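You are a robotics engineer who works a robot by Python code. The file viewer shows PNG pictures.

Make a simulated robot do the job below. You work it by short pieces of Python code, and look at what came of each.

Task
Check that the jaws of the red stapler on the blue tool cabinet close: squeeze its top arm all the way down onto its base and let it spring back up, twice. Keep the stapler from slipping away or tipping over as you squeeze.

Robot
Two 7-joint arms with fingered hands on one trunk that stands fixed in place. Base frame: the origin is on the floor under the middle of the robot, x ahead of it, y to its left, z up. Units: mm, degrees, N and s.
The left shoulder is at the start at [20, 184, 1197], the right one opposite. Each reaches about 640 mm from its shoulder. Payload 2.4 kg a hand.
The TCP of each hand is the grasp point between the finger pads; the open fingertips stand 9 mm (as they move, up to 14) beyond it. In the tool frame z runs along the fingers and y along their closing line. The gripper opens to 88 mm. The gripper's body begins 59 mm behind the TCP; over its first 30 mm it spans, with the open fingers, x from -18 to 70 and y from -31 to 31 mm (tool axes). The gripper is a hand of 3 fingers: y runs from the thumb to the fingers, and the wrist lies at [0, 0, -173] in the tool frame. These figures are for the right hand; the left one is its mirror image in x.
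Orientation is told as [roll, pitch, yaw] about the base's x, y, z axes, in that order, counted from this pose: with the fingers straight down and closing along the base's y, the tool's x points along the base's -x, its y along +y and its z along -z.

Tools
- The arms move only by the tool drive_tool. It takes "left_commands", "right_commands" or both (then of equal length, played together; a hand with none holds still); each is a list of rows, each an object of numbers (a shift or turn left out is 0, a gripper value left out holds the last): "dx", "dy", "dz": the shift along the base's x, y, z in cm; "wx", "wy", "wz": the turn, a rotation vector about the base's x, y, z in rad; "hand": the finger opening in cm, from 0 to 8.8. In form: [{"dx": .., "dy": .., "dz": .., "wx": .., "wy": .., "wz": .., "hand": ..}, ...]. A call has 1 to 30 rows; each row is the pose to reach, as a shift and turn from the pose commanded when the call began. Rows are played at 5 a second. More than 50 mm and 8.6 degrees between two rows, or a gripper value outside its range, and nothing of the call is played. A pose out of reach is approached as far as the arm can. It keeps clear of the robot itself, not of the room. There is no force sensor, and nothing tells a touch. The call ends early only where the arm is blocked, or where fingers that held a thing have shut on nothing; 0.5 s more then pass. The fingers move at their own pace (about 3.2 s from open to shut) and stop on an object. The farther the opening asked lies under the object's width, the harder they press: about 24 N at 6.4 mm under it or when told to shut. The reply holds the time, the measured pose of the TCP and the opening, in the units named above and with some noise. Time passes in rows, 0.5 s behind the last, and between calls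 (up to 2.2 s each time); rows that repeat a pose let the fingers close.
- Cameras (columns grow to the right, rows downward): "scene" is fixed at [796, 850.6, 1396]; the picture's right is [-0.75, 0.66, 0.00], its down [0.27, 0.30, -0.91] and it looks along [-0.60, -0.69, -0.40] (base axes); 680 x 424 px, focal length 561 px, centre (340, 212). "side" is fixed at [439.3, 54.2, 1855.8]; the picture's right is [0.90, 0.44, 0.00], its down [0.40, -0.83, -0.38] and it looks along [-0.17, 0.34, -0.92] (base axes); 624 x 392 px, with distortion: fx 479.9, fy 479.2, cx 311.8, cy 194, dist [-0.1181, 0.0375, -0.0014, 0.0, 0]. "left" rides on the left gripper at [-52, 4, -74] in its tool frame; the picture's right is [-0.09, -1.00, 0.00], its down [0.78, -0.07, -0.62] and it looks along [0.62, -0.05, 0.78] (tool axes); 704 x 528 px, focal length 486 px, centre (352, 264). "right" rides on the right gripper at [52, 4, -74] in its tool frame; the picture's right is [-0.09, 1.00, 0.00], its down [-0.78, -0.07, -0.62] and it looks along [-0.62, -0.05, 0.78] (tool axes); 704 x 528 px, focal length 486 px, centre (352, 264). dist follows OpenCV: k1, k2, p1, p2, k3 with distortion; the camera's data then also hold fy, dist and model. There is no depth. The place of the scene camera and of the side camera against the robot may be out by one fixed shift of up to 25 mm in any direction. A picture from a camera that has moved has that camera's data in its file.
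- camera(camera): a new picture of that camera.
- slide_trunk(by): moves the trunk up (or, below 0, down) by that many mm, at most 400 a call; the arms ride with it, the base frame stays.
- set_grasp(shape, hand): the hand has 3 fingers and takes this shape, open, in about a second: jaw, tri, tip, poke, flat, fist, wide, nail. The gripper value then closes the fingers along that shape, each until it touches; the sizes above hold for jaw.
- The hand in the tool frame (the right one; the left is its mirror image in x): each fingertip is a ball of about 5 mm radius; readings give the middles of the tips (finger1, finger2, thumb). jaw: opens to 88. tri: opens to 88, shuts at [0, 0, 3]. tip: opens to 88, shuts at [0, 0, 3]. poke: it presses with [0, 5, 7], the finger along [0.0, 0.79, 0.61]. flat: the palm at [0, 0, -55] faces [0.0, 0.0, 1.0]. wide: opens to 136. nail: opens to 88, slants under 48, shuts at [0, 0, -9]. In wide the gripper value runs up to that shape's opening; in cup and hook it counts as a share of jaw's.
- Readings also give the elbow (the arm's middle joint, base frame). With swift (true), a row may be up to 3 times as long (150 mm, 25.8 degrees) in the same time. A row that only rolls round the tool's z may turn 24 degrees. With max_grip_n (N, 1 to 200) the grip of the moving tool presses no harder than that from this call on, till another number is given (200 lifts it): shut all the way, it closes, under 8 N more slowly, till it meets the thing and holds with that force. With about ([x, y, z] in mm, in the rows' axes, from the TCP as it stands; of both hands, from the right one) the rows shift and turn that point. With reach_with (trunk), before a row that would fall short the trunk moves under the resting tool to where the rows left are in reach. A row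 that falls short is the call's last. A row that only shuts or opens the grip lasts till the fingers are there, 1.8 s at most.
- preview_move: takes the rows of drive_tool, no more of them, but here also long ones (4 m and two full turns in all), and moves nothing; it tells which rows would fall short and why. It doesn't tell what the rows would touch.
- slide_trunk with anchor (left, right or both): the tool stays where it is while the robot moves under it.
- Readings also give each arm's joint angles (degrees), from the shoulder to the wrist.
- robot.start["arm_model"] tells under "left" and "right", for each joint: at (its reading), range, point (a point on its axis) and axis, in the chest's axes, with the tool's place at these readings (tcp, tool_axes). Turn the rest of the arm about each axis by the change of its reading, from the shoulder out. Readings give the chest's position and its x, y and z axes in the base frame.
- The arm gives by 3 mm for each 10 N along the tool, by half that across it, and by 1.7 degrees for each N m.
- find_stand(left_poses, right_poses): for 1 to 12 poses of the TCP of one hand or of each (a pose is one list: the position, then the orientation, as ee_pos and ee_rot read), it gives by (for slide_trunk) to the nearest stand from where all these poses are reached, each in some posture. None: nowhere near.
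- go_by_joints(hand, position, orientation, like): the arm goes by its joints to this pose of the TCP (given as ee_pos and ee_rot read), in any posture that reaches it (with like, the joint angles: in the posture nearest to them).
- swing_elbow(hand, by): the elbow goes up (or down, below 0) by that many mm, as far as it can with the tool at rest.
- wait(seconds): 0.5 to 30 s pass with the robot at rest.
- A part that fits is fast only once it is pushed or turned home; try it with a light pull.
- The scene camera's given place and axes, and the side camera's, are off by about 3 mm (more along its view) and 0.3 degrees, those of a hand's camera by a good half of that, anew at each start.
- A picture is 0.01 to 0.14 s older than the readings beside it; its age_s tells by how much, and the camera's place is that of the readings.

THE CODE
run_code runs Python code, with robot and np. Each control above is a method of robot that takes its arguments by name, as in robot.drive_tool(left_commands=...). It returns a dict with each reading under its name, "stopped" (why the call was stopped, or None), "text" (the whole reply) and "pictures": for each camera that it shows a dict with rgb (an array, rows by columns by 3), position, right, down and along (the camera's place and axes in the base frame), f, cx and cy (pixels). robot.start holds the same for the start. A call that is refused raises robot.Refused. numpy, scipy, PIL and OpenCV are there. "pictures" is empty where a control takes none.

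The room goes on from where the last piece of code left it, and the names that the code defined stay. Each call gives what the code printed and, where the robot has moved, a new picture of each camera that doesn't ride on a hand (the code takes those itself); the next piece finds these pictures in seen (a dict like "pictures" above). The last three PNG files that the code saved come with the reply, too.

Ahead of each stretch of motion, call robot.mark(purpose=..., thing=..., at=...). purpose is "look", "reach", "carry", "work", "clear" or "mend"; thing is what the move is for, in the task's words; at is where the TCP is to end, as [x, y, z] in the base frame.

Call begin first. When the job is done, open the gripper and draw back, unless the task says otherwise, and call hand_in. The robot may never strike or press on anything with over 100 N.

Request:
begin()

```text
The code runs in /workdir/runs/start0.
clock: 0.0
left_ee_pos: [224.6, 316.0, 1241.2]
left_ee_rot: [0.0, 0.2, 0.0]
left_gripper_width: 88.0
left_shape: jaw
left_fingertips: [[-8.1, 49.0, 2.3], [8.1, 48.7, 2.8], [-0.1, -49.9, 2.9]]
left_joint angles: [168.4, -14.6, -50.6, 103.7, 18.3, -80.7, 37.2]
left_elbow: [84.6, 145.4, 1426.8]
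right_ee_pos: [273.1, 36.7, 1278.4]
right_ee_rot: [0.0, -0.1, 0.1]
right_gripper_width: 88.1
right_shape: jaw
right_fingertips: [[7.9, 48.7, 4.0], [-7.5, 49.0, 3.5], [-0.3, -49.7, 2.8]]
right_joint angles: [154.7, -8.0, 55.0, 62.3, -16.3, -96.1, -38.1]
right_elbow: [133.0, -132.8, 1400.8]
trunk travel left (down, up): [-410.0, 420.0]
chest position: [-0.0, 0.8, 1197.6]
chest axes: [[1.0, 0.0002, -0.0002], [-0.0002, 1.0, -0.0001], [0.0002, 0.0001, 1.0]]
at 0 s; pictures: scene, side
```

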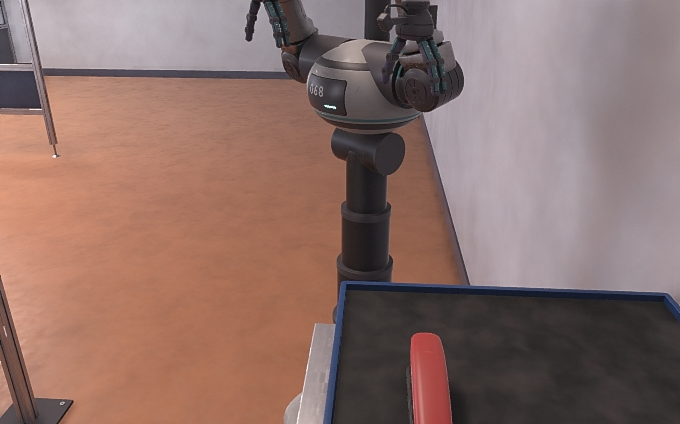

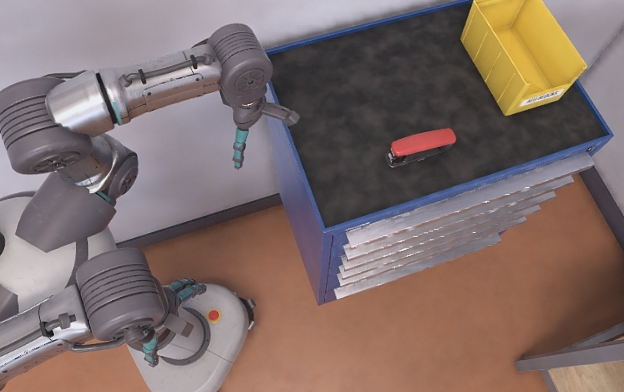

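```python
from PIL import Image
import cv2, json
print(robot.start.keys())
for k,v in robot.start.items():
    if k not in ('pictures','text'): print(k, v)
P={}
for c in ['scene','side','left','right']:
    r=robot.camera(camera=c)
    p=r['pictures'][c]; P[c]=p
    print(c,{k:v for k,v in p.items() if k!='rgb'})
Image.fromarray(P['left']['rgb']).save('left0.png')
def crop(p,box,s,name):
    im=Image.fromarray(p['rgb']).crop(box); im=im.resize((im.width*s,im.height*s),Image.BICUBIC); im.save(name)
crop(P['side'],(370,110,480,190),9,'side_c.png')
crop(P['scene'],(380,315,490,424),8,'scene_c.png')
```

```text
dict_keys(['stopped', 'text', 'clock', 'left_ee_pos', 'left_ee_rot', 'left_gripper_width', 'left_shape', 'left_fingertips', 'left_joint angles', 'left_elbow', 'right_ee_pos', 'right_ee_rot', 'right_gripper_width', 'right_shape', 'right_fingertips', 'right_joint angles', 'right_elbow', 'trunk travel left (down, up)', 'chest position', 'chest axes', 'pictures', 'arm_model'])
stopped None
clock 0.0
left_ee_pos [224.6, 316.0, 1241.2]
left_ee_rot [0.0, 0.2, 0.0]
left_gripper_width 88.0
left_shape jaw
left_fingertips [[-8.1, 49.0, 2.3], [8.1, 48.7, 2.8], [-0.1, -49.9, 2.9]]
left_joint angles [168.4, -14.6, -50.6, 103.7, 18.3, -80.7, 37.2]
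left_elbow [84.6, 145.4, 1426.8]
right_ee_pos [273.1, 36.7, 1278.4]
right_ee_rot [0.0, -0.1, 0.1]
right_gripper_width 88.1
right_shape jaw
right_fingertips [[7.9, 48.7, 4.0], [-7.5, 49.0, 3.5], [-0.3, -49.7, 2.8]]
right_joint angles [154.7, -8.0, 55.0, 62.3, -16.3, -96.1, -38.1]
right_elbow [133.0, -132.8, 1400.8]
trunk travel left (down, up) [-410.0, 420.0]
chest position [-0.0, 0.8, 1197.6]
chest axes [[1.0, 0.0002, -0.0002], [-0.0002, 1.0, -0.0001], [0.0002, 0.0001, 1.0]]
arm_model {'left': {'at': [168.4, -14.56, -50.61, 103.7, 18.33, -80.65, 37.19], 'range': [[-66.0, 170.0], [-23.0, 147.0], [-147.0, 147.0], [2.0, 144.0], [-164.0, 164.0], [-115.0, 115.0], [-172.0, 172.0]], 'point': [[19.8, 123.1, 0.2], [19.8, 184.2, 0.2], [33.7, 166.2, 68.3], [83.6, 143.7, 228.7], [134.8, 197.5, 241.7], [224.2, 315.5, 217.1], [224.1, 315.5, 162.1]], 'axis': [[0.0, -1.0, -0.0001], [-0.9796, 0.0, 0.2009], [-0.1944, 0.2515, -0.9481], [-0.725, 0.6142, 0.3116], [-0.5959, -0.7863, 0.1634], [0.7968, -0.6042, -0.0014], [0.0017, -0.0001, 1.0]], 'slides': [False, False, False, False, False, False, False], 'tcp': [223.9, 315.5, 44.1], 'tool_axes': [[-1.0, -0.0004, 0.0017], [-0.0004, 1.0, 0.0001], [-0.0017, 0.0001, -1.0]]}, 'right': {'at': [154.71, -8.02, 55.04, 62.3, -16.35, -96.09, -38.07], 'range': [[-66.0, 170.0], [-23.0, 147.0], [-147.0, 147.0], [2.0, 144.0], [-164.0, 164.0], [-115.0, 115.0], [-172.0, 172.0]], 'point': [[19.8, -123.3, 0.2], [19.8, -184.4, 0.2], [50.1, -174.4, 64.5], [133.2, -129.8, 205.3], [180.6, -81.1, 237.9], [272.5, 36.5, 254.1], [272.7, 36.5, 199.1]], 'axis': [[0.0, -1.0, -0.0001], [0.9042, 0.0, -0.4271], [0.4229, 0.1395, 0.8954], [-0.7752, 0.5674, 0.2778], [0.6121, 0.7834, 0.1081], [0.7878, -0.6159, 0.0021], [0.003, 0.0003, -1.0]], 'slides': [False, False, False, False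, False, False, False], 'tcp': [273.0, 36.6, 81.1], 'tool_axes': [[-1.0, -0.0009, -0.003], [-0.0009, 1.0, 0.0003], [0.003, 0.0003, -1.0]]}}
scene {'position': array([ 796. ,  850.6, 1396. ]), 'right': array([-0.7538,  0.6572,  0.    ]), 'down': array([ 0.2655,  0.3045, -0.9148]), 'along': array([-0.6012, -0.6895, -0.4039]), 'f': 560.8, 'cx': 340.0, 'cy': 212.0, 'age_s': 0.132}
side {'position': array([ 439.3,   54.2, 1855.8]), 'right': array([0.8989, 0.4382, 0.    ]), 'down': array([ 0.4049, -0.8307, -0.3822]), 'along': array([-0.1675,  0.3435, -0.9241]), 'f': 479.9, 'cx': 311.8, 'cy': 194.0, 'fy': 479.2, 'dist': array([-0.1181,  0.0375, -0.0014,  0.    ,  0.    ]), 'model': 'radial', 'age_s': 0.114}
left {'position': array([ 278.7,  320.7, 1314.1]), 'right': array([ 8.570e-02, -9.964e-01,  7.000e-04]), 'down': array([-0.7807, -0.0667,  0.6213]), 'along': array([-0.619 , -0.0537, -0.7835]), 'f': 486.4, 'cx': 352.0, 'cy': 264.0, 'age_s': 0.102}
right {'position': array([ 220. ,   41.6, 1352.2]), 'right': array([8.370e-02, 9.965e-01, 6.000e-04]), 'down': array([ 0.7781, -0.0657,  0.6247]), 'along': array([ 0.6225, -0.0518, -0.7809]), 'f': 486.4, 'cx': 352.0, 'cy': 264.0, 'age_s': 0.136}
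at 0 s; pictures: left0.png, side_c.png, scene_c.png
```

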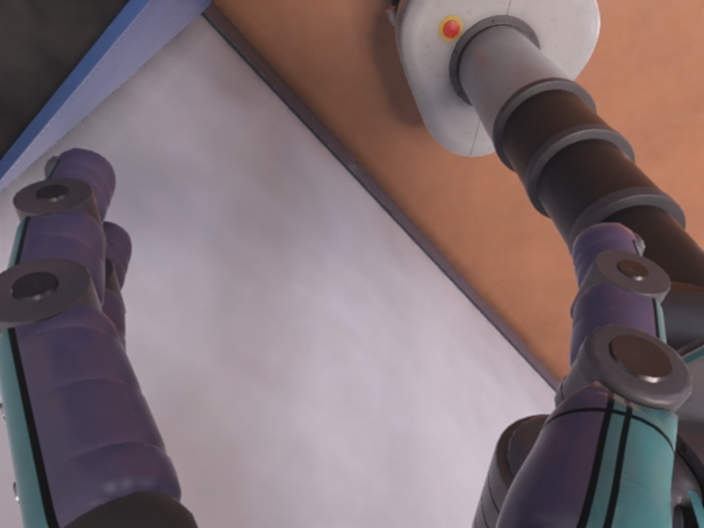

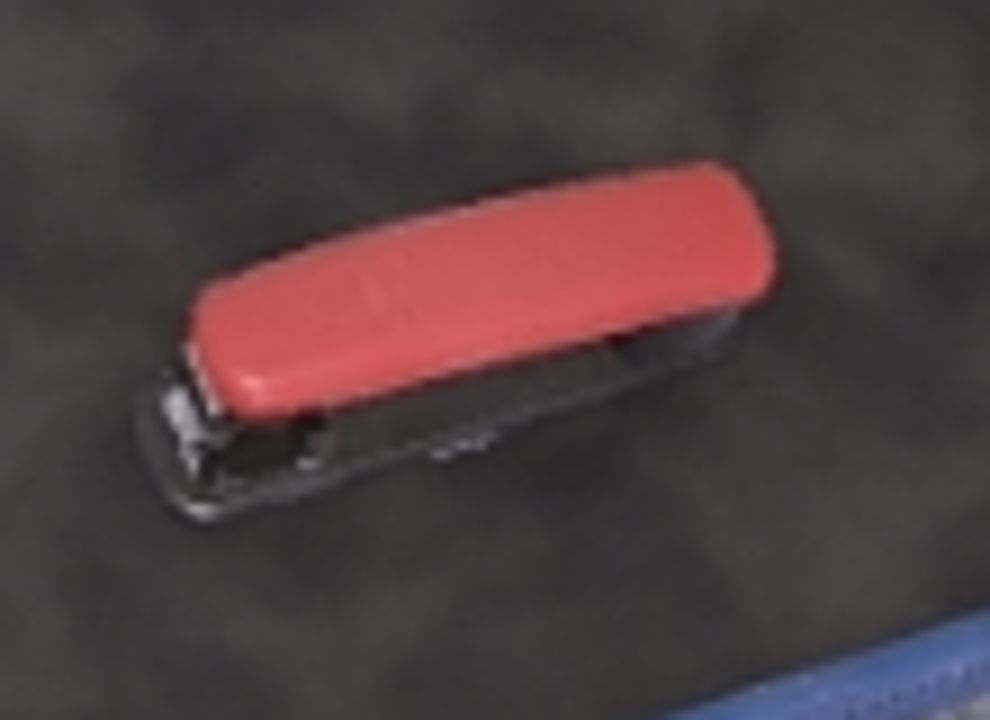

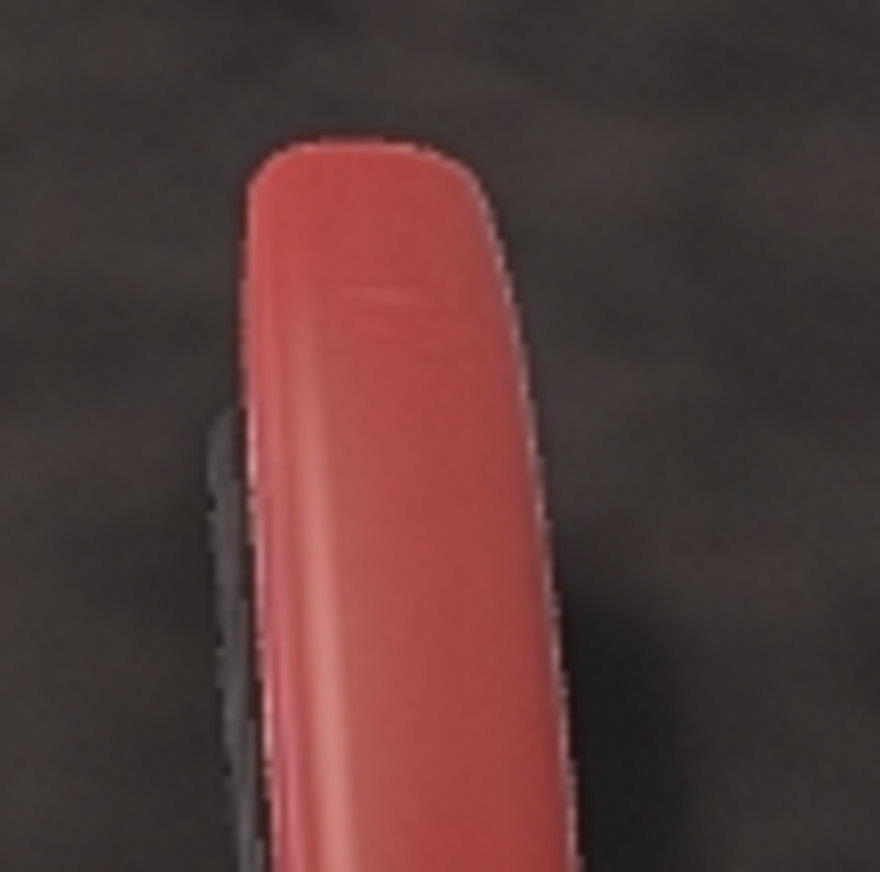

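```python
Image.fromarray(P['right']['rgb']).save('right0.png')
def ray(p,u,v):
    if 'dist' in p:
        K=np.array([[p['f'],0,p['cx']],[0,p['fy'],p['cy']],[0,0,1]])
        x,y=cv2.undistortPoints(np.array([[[u,v]]],float),K,np.array(p['dist'])).ravel()
    else: x,y=(u-p['cx'])/p['f'],(v-p['cy'])/p['f']
    d=np.array(p['along'])+x*np.array(p['right'])+y*np.array(p['down'])
    return np.array(p['position'],float),d/np.linalg.norm(d)
def proj(p,X):
    d=np.array(X,float)-p['position']; z=d@p['along']; x=d@p['right']/z; y=d@p['down']/z
    if 'dist' in p:
        k1,k2,p1,p2,k3=p['dist']; r2=x*x+y*y; s=1+k1*r2+k2*r2*r2
        x,y=x*s+2*p1*x*y+p2*(r2+2*x*x), y*s+p1*(r2+2*y*y)+2*p2*x*y
        return np.array([p['cx']+p['f']*x,p['cy']+p['fy']*y])
    return np.array([p['cx']+p['f']*x,p['cy']+p['f']*y])
def tri(*rs):
    A=np.zeros((3,3));b=np.zeros(3)
    for o,d in rs:
        M=np.eye(3)-np.outer(d,d);A+=M;b+=M@o
    X=np.linalg.solve(A,b)
    return X,[np.linalg.norm(np.cross(X-o,d)) for o,d in rs]
def onz(p,u,v,z):
    o,d=ray(p,u,v); return o+d*(z-o[2])/d[2]
np.set_printoptions(precision=1,suppress=True)
print('corner',tri(ray(P['scene'],342,282),ray(P['side'],325,231)))
print('corner2',tri(ray(P['scene'],669,294),ray(P['side'],262,53)))
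print('rear of red',tri(ray(P['scene'],425,333),ray(P['side'],393,149)))
crop(P['side'],(240,0,624,260),3,'side_c.png')
crop(P['scene'],(300,260,680,424),3,'scene_c.png')
```

```text
corner (array([335.1, 324. , 976. ]), [np.float64(1.6474194091630858), np.float64(1.647419409163114)])
corner2 (array([ 22.3, 647.9, 978.3]), [np.float64(4.087162155800318), np.float64(4.087162155800165)])
rear of red (array([ 387.7,  522.7, 1020.5]), [np.float64(2.3514865226829533), np.float64(2.3514865226828805)])
at 0 s; pictures: right0.png, side_c.png, scene_c.png
```

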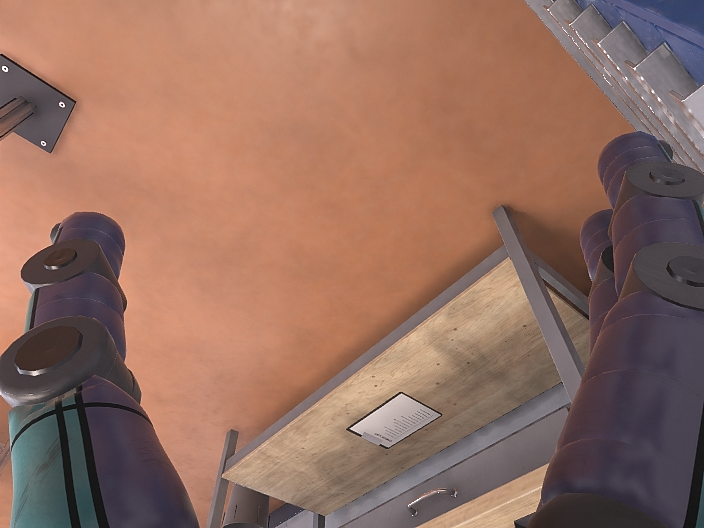

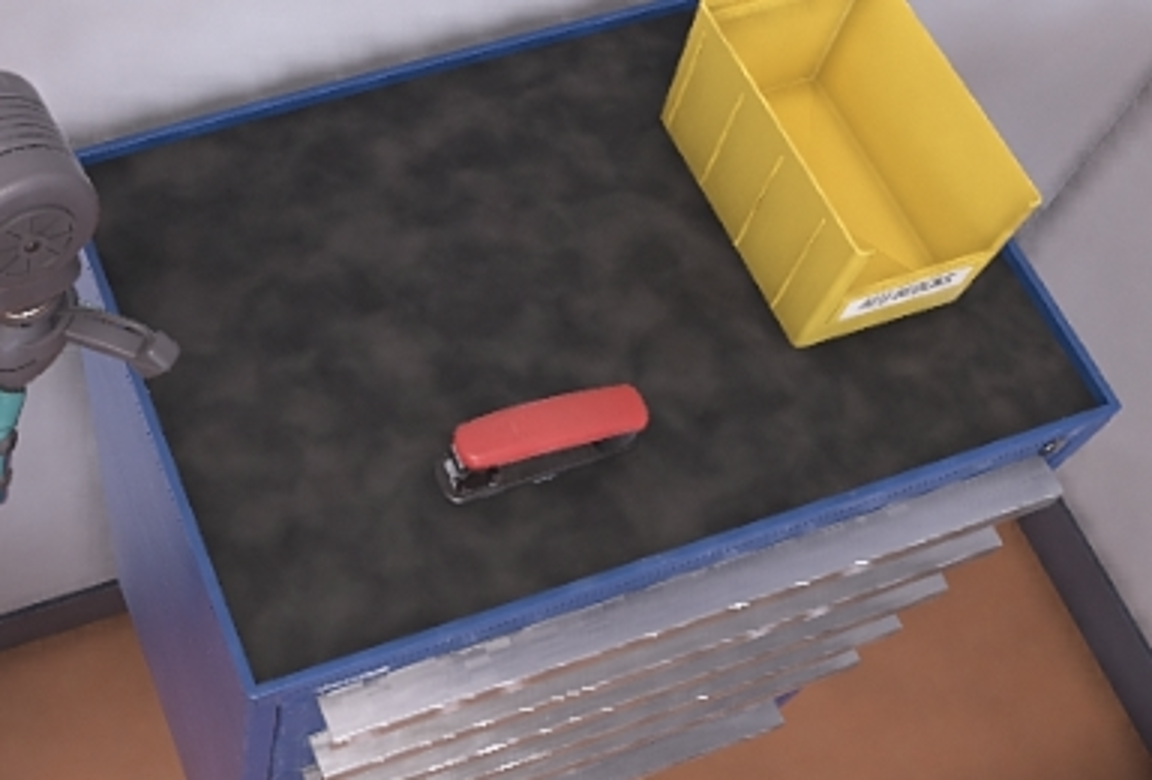

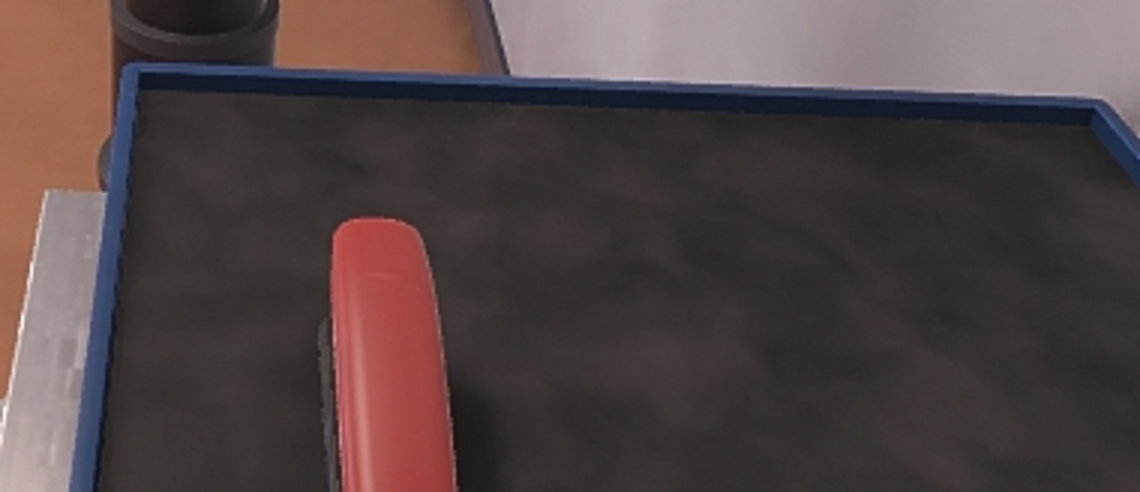

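```python
def avg(c,n=12):
    ims=[];
    for i in range(n):
        r=robot.camera(camera=c); p=r['pictures'][c]; ims.append(p['rgb'].astype(float))
    q=dict(p); q['flt']=np.mean(ims,0); q['rgb']=np.clip(q['flt'],0,255).astype(np.uint8); return q
S0=avg('side'); C0=avg('scene')
def cropg(p,box,s,name,g=0.6):
    a=p.get('flt',p['rgb'].astype(float))[box[1]:box[3],box[0]:box[2]]
    a=cv2.resize(a,None,fx=s,fy=s,interpolation=cv2.INTER_CUBIC)
    a=(np.clip(a/255,0,1)**g*255).astype(np.uint8); Image.fromarray(a).save(name); return a
cropg(S0,(375,115,470,180),12,'side_c.png')
cropg(C0,(390,320,480,424),9,'scene_c.png')
for z in (1010,1020,1030,1040):
    print(z,onz(S0,393,150,z),onz(S0,454,135,z),onz(C0,425,334,z),onz(C0,433,423,z))
for z in (960,965,970):
    print(z,onz(S0,392,167,z),onz(S0,385,155,z),onz(S0,450,149,z),onz(C0,346,290,z),onz(C0,664,301,z))
for uv in [(325,231),(612,135),(507,115),(460,40),(560,100)]: print(uv,onz(S0,*uv,977),onz(S0,*uv,963))
print(robot.camera(camera='side')['text'])
```

```text
1010 [ 389.7  524.7 1010. ] [ 489.1  612.2 1010. ] [ 374.9  515.3 1010. ] [ 472.8  610.2 1010. ]
1020 [ 390.3  519.2 1020. ] [ 488.5  605.6 1020. ] [ 385.8  524.  1020. ] [ 481.2  616.4 1020. ]
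1030 [ 390.9  513.6 1030. ] [ 487.9  599.  1030. ] [ 396.7  532.7 1030. ] [ 489.6  622.6 1030. ]
1040 [ 391.5  508.  1040. ] [ 487.3  592.4 1040. ] [ 407.7  541.4 1040. ] [ 498.   628.9 1040. ]
960 [400.  514.7 960. ] [376.1 534.1 960. ] [495.5 608.9 960. ] [326.2 325.1 960. ] [  6.3 643.  960. ]
965 [400.2 512.1 965. ] [376.5 531.4 965. ] [495.2 605.8 965. ] [331.6 331.2 965. ] [ 15.3 645.4 965. ]
970 [400.4 509.5 970. ] [376.8 528.7 970. ] [494.9 602.7 970. ] [337.  337.2 970. ] [ 24.4 647.7 970. ]
(325, 231) [336.6 322.7 977. ] [335. 327. 963.]
(612, 135) [810.1 794.3 977. ] [816.  806.1 963. ]
(507, 115) [580.5 734.4 977. ] [582.7 745.2 963. ]
(460, 40) [421.  884.5 977. ] [420.7 897.8 963. ]
(560, 100) [679.9 829.  977. ] [683.7 841.3 963. ]
taken
at 0 s; pictures: side_c.png, scene_c.png
```

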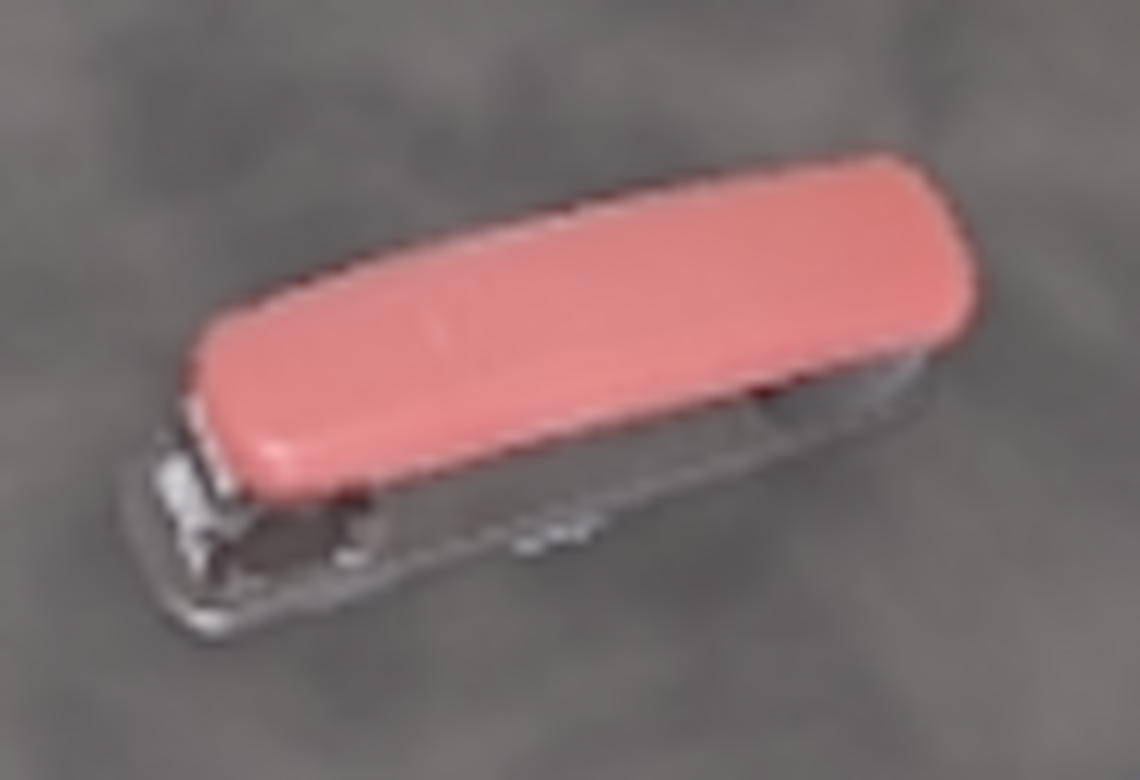

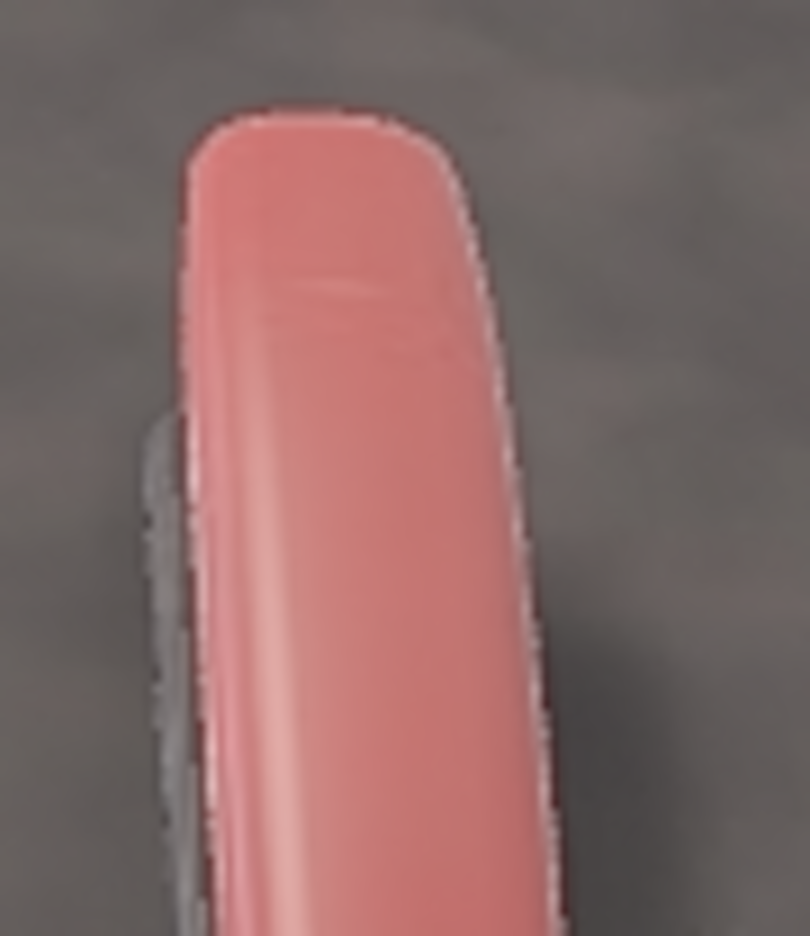

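```python
from scipy.spatial.transform import Rotation as Rot
R0=np.diag([-1.,1,-1])
def Rof(rpy): return Rot.from_euler('xyz',rpy,degrees=True).as_matrix()@R0
def rpyof(R): return Rot.from_matrix(R@R0.T).as_euler('xyz',degrees=True)
st=robot.start
def tips(r,h): return [np.array(r[h+'_ee_pos'])+Rof(r[h+'_ee_rot'])@np.array(t) for t in r[h+'_fingertips']]
def overlay(p,box,s,name,pts,g=0.7):
    a=cropg(p,box,s,name,g).copy()
    for X in pts:
        u,v=proj(p,X); c=(int((u-box[0])*s),int((v-box[1])*s))
        cv2.circle(a,c,4,(0,255,0),1)
    Image.fromarray(a).save(name)
pts=tips(st,'left')+tips(st,'right')+[P['left']['position'],P['right']['position']]
for X in pts: print(X,proj(C0,X),proj(S0,X))
overlay(C0,(230,0,470,110),5,'a.png',pts)
overlay(S0,(200,70,320,180),8,'b.png',pts)
overlay(S0,(120,265,230,375),8,'c.png',pts)
```

```text
[ 232.7  365.  1238.9] [420.3  95.1] [278.5 122.8]
[ 216.5  364.7 1238.4] [428.2  93.6] [268.8 119. ]
[ 224.7  266.1 1238.3] [372.2  83.7] [241.3 175.1]
[ 265.1   85.4 1274.4] [275.7  47.6] [194.5 297. ]
[ 280.5   85.7 1274.9] [267.8  48.1] [205.4 302.3]
[ 273.5  -13.  1275.6] [238.3  41.4] [158.1 374.8]
[ 278.7  320.7 1314.1] [373.   35.1] [290.5 132.7]
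[ 220.    41.6 1352.2] [280.7  -6.5] [121.2 301. ]
at 0 s; pictures: a.png, b.png, c.png
```

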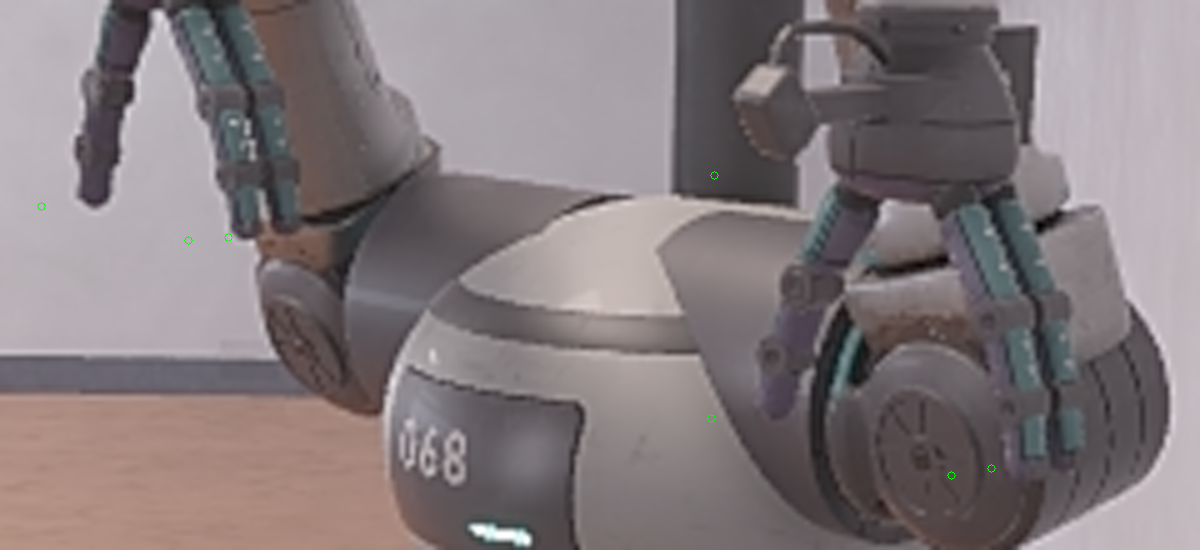

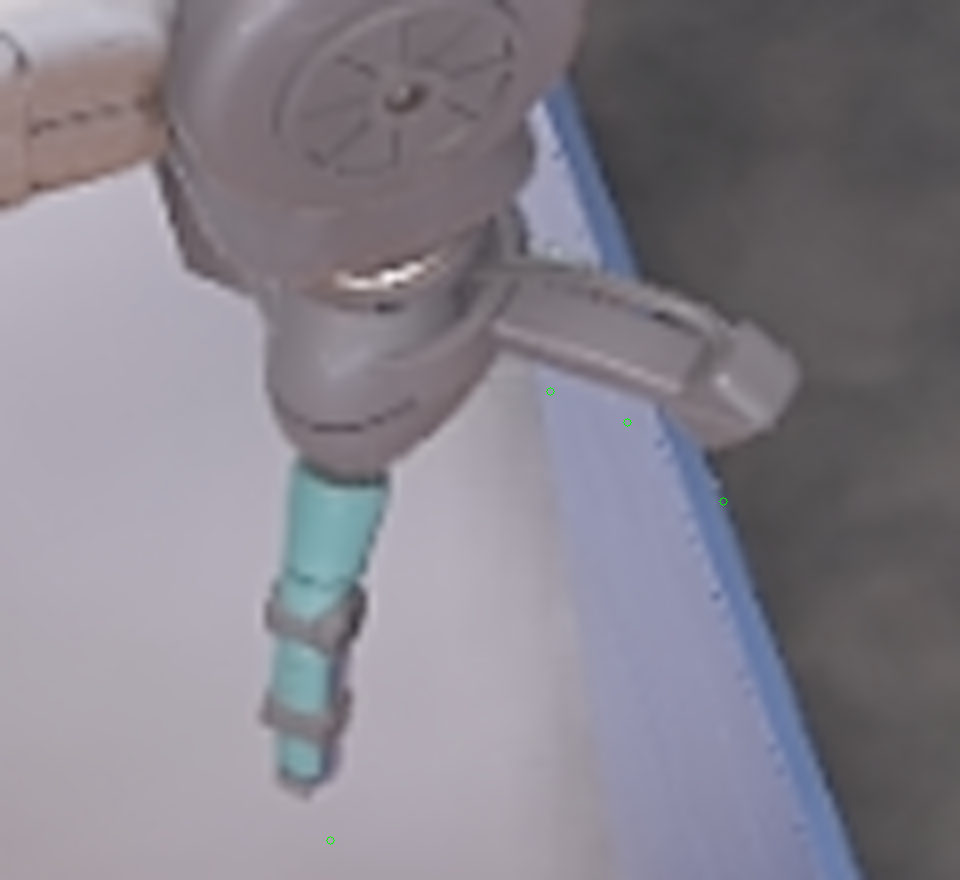

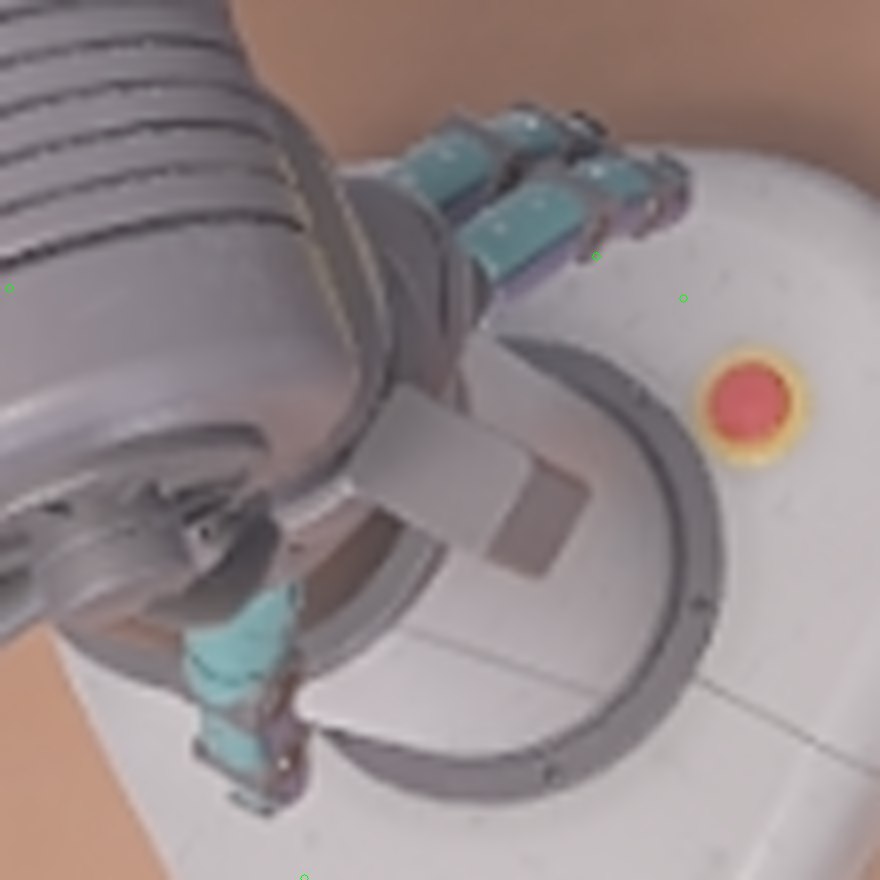

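```python
from scipy.optimize import least_squares
obsC=[(0,(1025,462)),(1,(1064,455)),(2,(775,403)),(3,(285,220)),(4,(246,224)),(5,(94,194))]
obsS=[(2,(200+308/8,70+768/8)),(3,(120+580/8,265+145/8)),(4,(120+665/8,265+190/8)),(5,(120+277/8,265+780/8))]
def res(s):
    r=[]
    for i,(u,v) in obsC: r+=list(proj(C0,pts[i]-s)-np.array([230+u/5,v/5]))
    for i,uv in obsS: r+=list(proj(S0,pts[i]-s)-np.array(uv))
    return np.array(r)
sol=least_squares(res,np.zeros(3)); print(sol.x,sol.fun)
shift=sol.x
def fix(p):
    q=dict(p); q['position']=np.array(p['position'])+shift; return q
S,C=fix(S0),fix(C0)
print('corner',tri(ray(C,342,282),ray(S,325,231)))
print('rear',tri(ray(C,425,333),ray(S,393,148)))
for z in (1005,1015,1025): print(onz(S,454,133,z))
# cabinet edge in left camera
A=tri(ray(C,342,282),ray(S,325,231))[0]; B=onz(C,668,294,A[2])
for t in (0,.2,.4,.6,.8,1): print(t,proj(P['left'],A+(B-A)*t))
```

```text
[ 11.1 -12.9  -4.2] [-1.4 -0.2 -1.4 -0.1 -0.9  0.5 -1.   1.  -1.   0.8 -1.   0.2  0.  -2.6
 -1.2 -0.2 -1.  -0.5  0.  -2.5]
corner (array([346.2, 311.1, 971.8]), [np.float64(1.64741940916307), np.float64(1.6474194091630772)])
rear (array([ 398.7,  510.8, 1017.2]), [np.float64(1.4667564205122663), np.float64(1.466756420512353)])
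[ 498.8  604.3 1005. ]
[ 498.2  597.6 1015. ]
[ 497.6  591.  1025. ]
0 [ 384.3 -303.5]
0.2 [ 250.8 -139.7]
0.4 [149.7 -15.8]
0.6 [70.6 81.2]
0.8 [  7.  159.2]
1 [-45.3 223.3]
at 0 s; pictures: none, as the robot has not moved
```

```python
AM=st['arm_model']['left']
def fk(q,chest=np.array([0,0.8,1197.6])):
    T=np.eye(4); out=[]
    for i in range(7):
        a=np.array(AM['axis'][i]); a=a/np.linalg.norm(a); p=np.array(AM['point'][i])
        out.append((T@np.r_[p,1])[:3]+chest)
        R=Rot.from_rotvec(a*np.radians(q[i]-AM['at'][i])).as_matrix()
        M=np.eye(4); M[:3,:3]=R; M[:3,3]=p-R@p; T=T@M
    return (T@np.r_[AM['tcp'],1])[:3]+chest, T[:3,:3]@np.array(AM['tool_axes']).T, out
for e in (2,5,10,15,20,25,30,40,50):
    q=list(AM['at']); q[3]=e; _,_,o=fk(q); print(e,np.linalg.norm(o[5]-o[1]))
def Rhand(az,pitch,roll=0):
    # z along az, pitched down; roll 0: camera (-x) on top
    a,p=np.radians([az,pitch]); z=np.array([np.cos(a)*np.cos(p),np.sin(a)*np.cos(p),-np.sin(p)])
    x=np.array([-np.cos(a)*np.sin(p),-np.sin(a)*np.sin(p),-np.cos(p)]); y=np.cross(z,x)
    return np.c_[x,y,z]@Rot.from_euler('z',roll,degrees=True).as_matrix()
for pos in ([483,584,1000],[470,573,1000],[455,560,1000]):
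  for pitch in (15,25,30,35,40,45,50):
    out=[]
    for roll in (0,90,-90):
        r=robot.find_stand(left_poses=[list(map(float,pos))+list(map(float,rpyof(Rhand(41,pitch,roll))))])
        out.append(r.get('by'))
    print(pos,pitch,out)
print(r)
```

```text
2 460.83933414576524
5 461.84314435355236
10 462.8136498137945
15 462.9045527630149
20 462.11567934277195
25 460.44853835187945
30 457.90631852472245
40 450.21775950457555
50 439.10881788862184
[483, 584, 1000] 15 [None, None, None]
[483, 584, 1000] 25 [None, None, None]
[483, 584, 1000] 30 [None, None, None]
[483, 584, 1000] 35 [None, None, None]
[483, 584, 1000] 40 [None, None, None]
[483, 584, 1000] 45 [None, None, None]
[483, 584, 1000] 50 [None, None, None]
[470, 573, 1000] 15 [-100.0, -100.0, -100.0]
[470, 573, 1000] 25 [-100.0, -100.0, -100.0]
[470, 573, 1000] 30 [None, None, None]
[470, 573, 1000] 35 [None, None, None]
[470, 573, 1000] 40 [None, None, None]
[470, 573, 1000] 45 [None, None, None]
[470, 573, 1000] 50 [None, None, None]
[455, 560, 1000] 15 [-100.0, -100.0, -100.0]
[455, 560, 1000] 25 [-100.0, -100.0, -100.0]
[455, 560, 1000] 30 [-100.0, -100.0, -100.0]
[455, 560, 1000] 35 [-100.0, -100.0, -100.0]
[455, 560, 1000] 40 [None, None, None]
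[455, 560, 1000] 45 [None, None, None]
[455, 560, 1000] 50 [None, None, None]
{'stopped': None, 'text': 'by: None', 'by': None, 'pictures': {}}
at 0 s; pictures: scene, side
```

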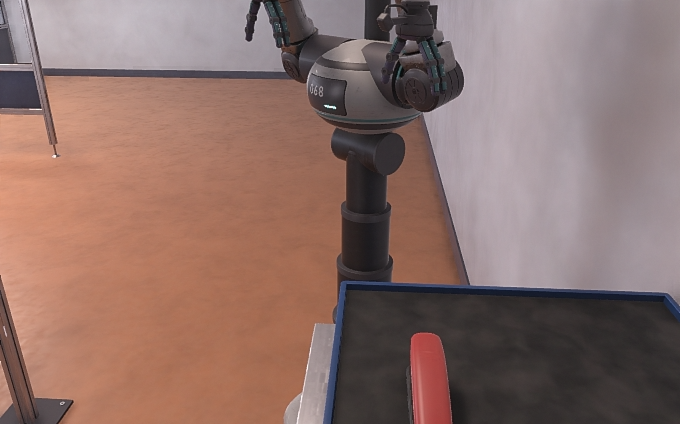

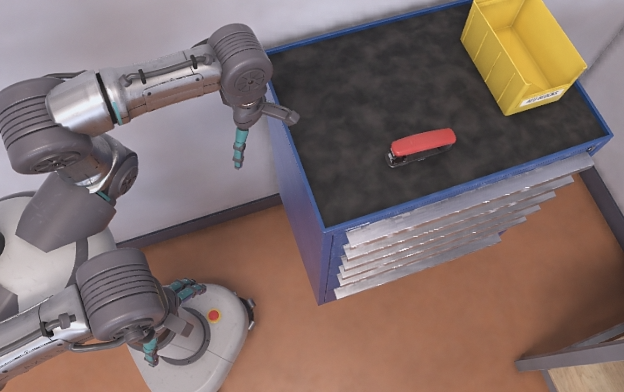

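```python
cmd={'p':np.array(st['left_ee_pos']),'R':Rof([0,0.1,0])}
def mkrows(poses,hand=None):
    rows=[]
    for i,(p,R) in enumerate(poses):
        d=(np.array(p)-cmd['p'])/10; w=Rot.from_matrix(R@cmd['R'].T).as_rotvec()
        r=dict(dx=float(d[0]),dy=float(d[1]),dz=float(d[2]),wx=float(w[0]),wy=float(w[1]),wz=float(w[2]))
        if hand is not None: r['hand']=float(hand[i] if hasattr(hand,'__len__') else hand)
        rows.append(r)
    return rows
def path(p,R,n,ctrl=None):
    w=Rot.from_matrix(R@cmd['R'].T).as_rotvec(); out=[]; p=np.array(p,float)
    c=(cmd['p']+p)/2 if ctrl is None else np.array(ctrl,float)
    for i in range(1,n+1):
        t=i/n; s=t*t*(3-2*t)
        out.append(((1-s)**2*cmd['p']+2*s*(1-s)*c+s*s*p, Rot.from_rotvec(w*s).as_matrix()@cmd['R']))
    return out
for roll in (90,-90):
    R=Rhand(42,60,roll); print(roll,np.round(R*100),rpyof(R))
    ps=path([400,512,1080],R,26,ctrl=[350,455,1200])+[(np.array([412,523,1025.]),R),(np.array([410,521,985.]),R),(np.array([420,530,985.]),R)]
    print(robot.preview_move(left_commands=mkrows(ps))['text'])
    q=np.array(AM['at'])
    for p,Rr in ps:
        q0=q.copy()
        def f(q):
            a,b,o=fk(q); return np.r_[a-p,200*Rot.from_matrix(b@Rr.T).as_rotvec(),0.05*(q-q0)]
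        rg=np.array(AM['range']); q=least_squares(f,q,bounds=(rg[:,0],rg[:,1])).x
    print(q,fk(q)[2][3])
```

```text
90 [[-67.  64.  37.]
 [ 74.  58.  33.]
 [ -0.  50. -87.]] [ 30.   0. -48.]
every row is in reach
left fingertips at the last pose, as now bent (base frame): [[458.0, 553.0, 1006.0], [447.0, 565.0, 1006.0], [388.0, 502.0, 957.0]]
[105.7  35.9 -19.1  43.8  14.  -29.5  -5. ] [ 208.1  332.4 1225. ]
-90 [[ 67. -64.  37.]
 [-74. -58.  33.]
 [ -0. -50. -87.]] [-30.   0. 132.]
every row is in reach
left fingertips at the last pose, as now bent (base frame): [[384.0, 508.0, 957.0], [394.0, 496.0, 957.0], [453.0, 560.0, 1007.0]]
[ 95.4  23.8 -54.   43.9  70.9 -40.6 154.1] [ 230.5  301.1 1202.2]
at 0 s; pictures: scene, side
```

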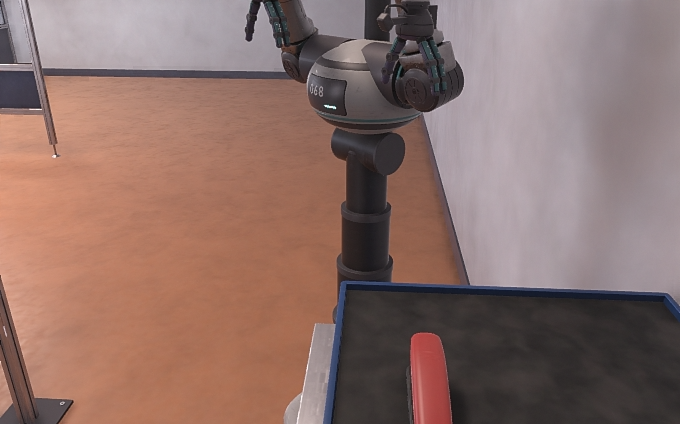

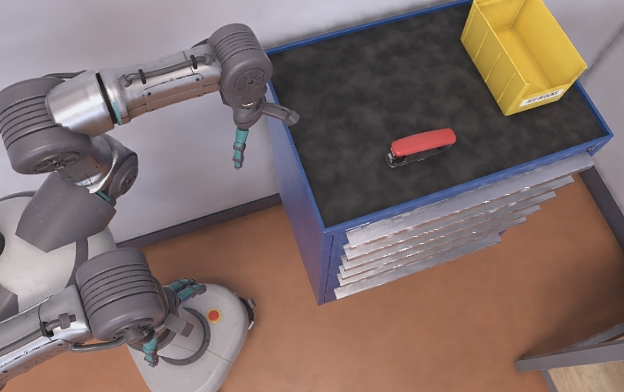

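```python
def go(poses,hand=None,**kw):
    r=robot.drive_tool(left_commands=mkrows(poses,hand),**kw)
    cmd['p'],cmd['R']=np.array(poses[-1][0],float),poses[-1][1]
    print('stopped',r['stopped'],'t',r['clock'],'cmd',cmd['p'],'meas',r['left_ee_pos'],r['left_ee_rot'],r['left_gripper_width'],r['left_fingertips'],r['left_joint angles'],r['chest position'])
    return r
RP=Rhand(42,60,-90)
tgt=[385,497,1090]
robot.mark(purpose='reach',thing='top arm of the red stapler',at=tgt)
r1=go(path(tgt,RP,26,ctrl=[330,440,1200]),hand=0)
print(r1['text'])
L1=avg('left',6); Image.fromarray(L1['rgb']).save('left1.png')
```

```text
stopped None t 5.7 cmd [ 385.  497. 1090.] meas [384.3, 497.1, 1088.8] [-29.9, 0.0, 132.2] 0.0 [[-8.1, -3.8, 2.0], [8.0, -3.0, 2.5], [-0.1, 2.5, -1.4]] [119.9, 9.6, -60.8, 75.3, 69.1, -43.8, 142.0] [0.1, 0.9, 1197.5]
clock: 5.7
left_ee_pos: [384.3, 497.1, 1088.8]
left_ee_rot: [-29.9, 0.0, 132.2]
left_gripper_width: 0.0
left_shape: jaw
left_fingertips: [[-8.1, -3.8, 2.0], [8.0, -3.0, 2.5], [-0.1, 2.5, -1.4]]
left_joint angles: [119.9, 9.6, -60.8, 75.3, 69.1, -43.8, 142.0]
left_elbow: [226.7, 247.1, 1298.9]
right_ee_pos: [273.4, 36.9, 1278.0]
right_ee_rot: [0.0, -0.1, 0.1]
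right_gripper_width: 88.1
right_shape: jaw
right_fingertips: [[7.9, 48.7, 4.0], [-7.5, 49.0, 3.5], [-0.3, -49.7, 2.8]]
right_joint angles: [154.6, -8.1, 55.0, 62.2, -16.4, -96.1, -38.1]
right_elbow: [134.4, -128.6, 1402.6]
left joints allow a turn about the tool's z of: [360.0, -30.0]
trunk travel left (down, up): [-410.0, 420.0]
chest position: [0.1, 0.9, 1197.5]
chest axes: [[1.0, 0.0, -0.0003], [0.0, 1.0, -0.0002], [0.0003, 0.0002, 1.0]]
at 6 s; pictures: scene, side, left1.png
```

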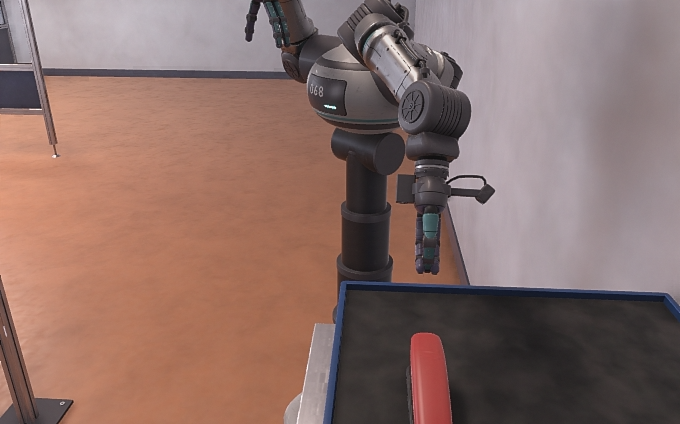

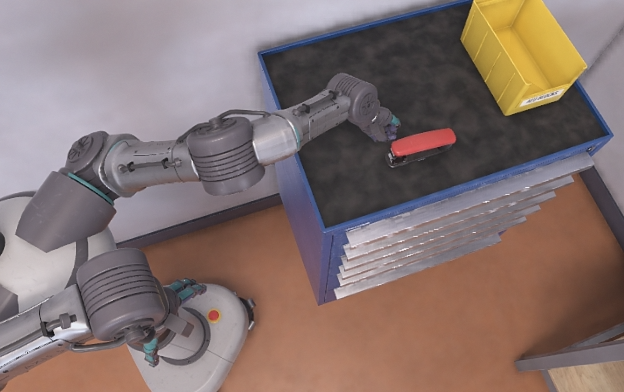

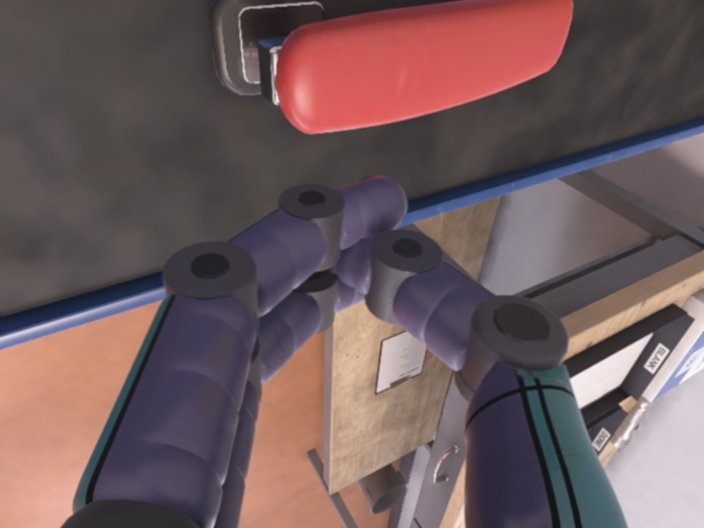

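```python
S1,C1=fix(avg('side',8)),fix(avg('scene',8))
tp=tips(r1,'left'); print(tp)
overlay(C1,(385,230,475,360),7,'a.png',tp)
overlay(S1,(365,100,465,180),10,'b.png',tp)
cropg(L1,(190,0,600,220),3,'c.png',0.7)
print({k:np.round(v,4).tolist() for k,v in L1.items() if k not in('rgb','flt')})
print([proj(L1,t) for t in tp])
```

```text
[array([ 382.,  506., 1089.]), array([ 392.5,  493.8, 1088.1]), array([ 382.1,  495.2, 1088.8])]
{'position': [320.5, 507.6, 1150.5], 'right': [0.5843, 0.6441, 0.4938], 'down': [0.3399, -0.7467, 0.5718], 'along': [0.7369, -0.1664, -0.6552], 'f': 486.4, 'cx': 352.0, 'cy': 264.0, 'age_s': 0.116}
[array([377.6, 190.1]), array([364. , 259.7]), array([338.5, 235.6])]
at 9 s; pictures: a.png, b.png, c.png
```

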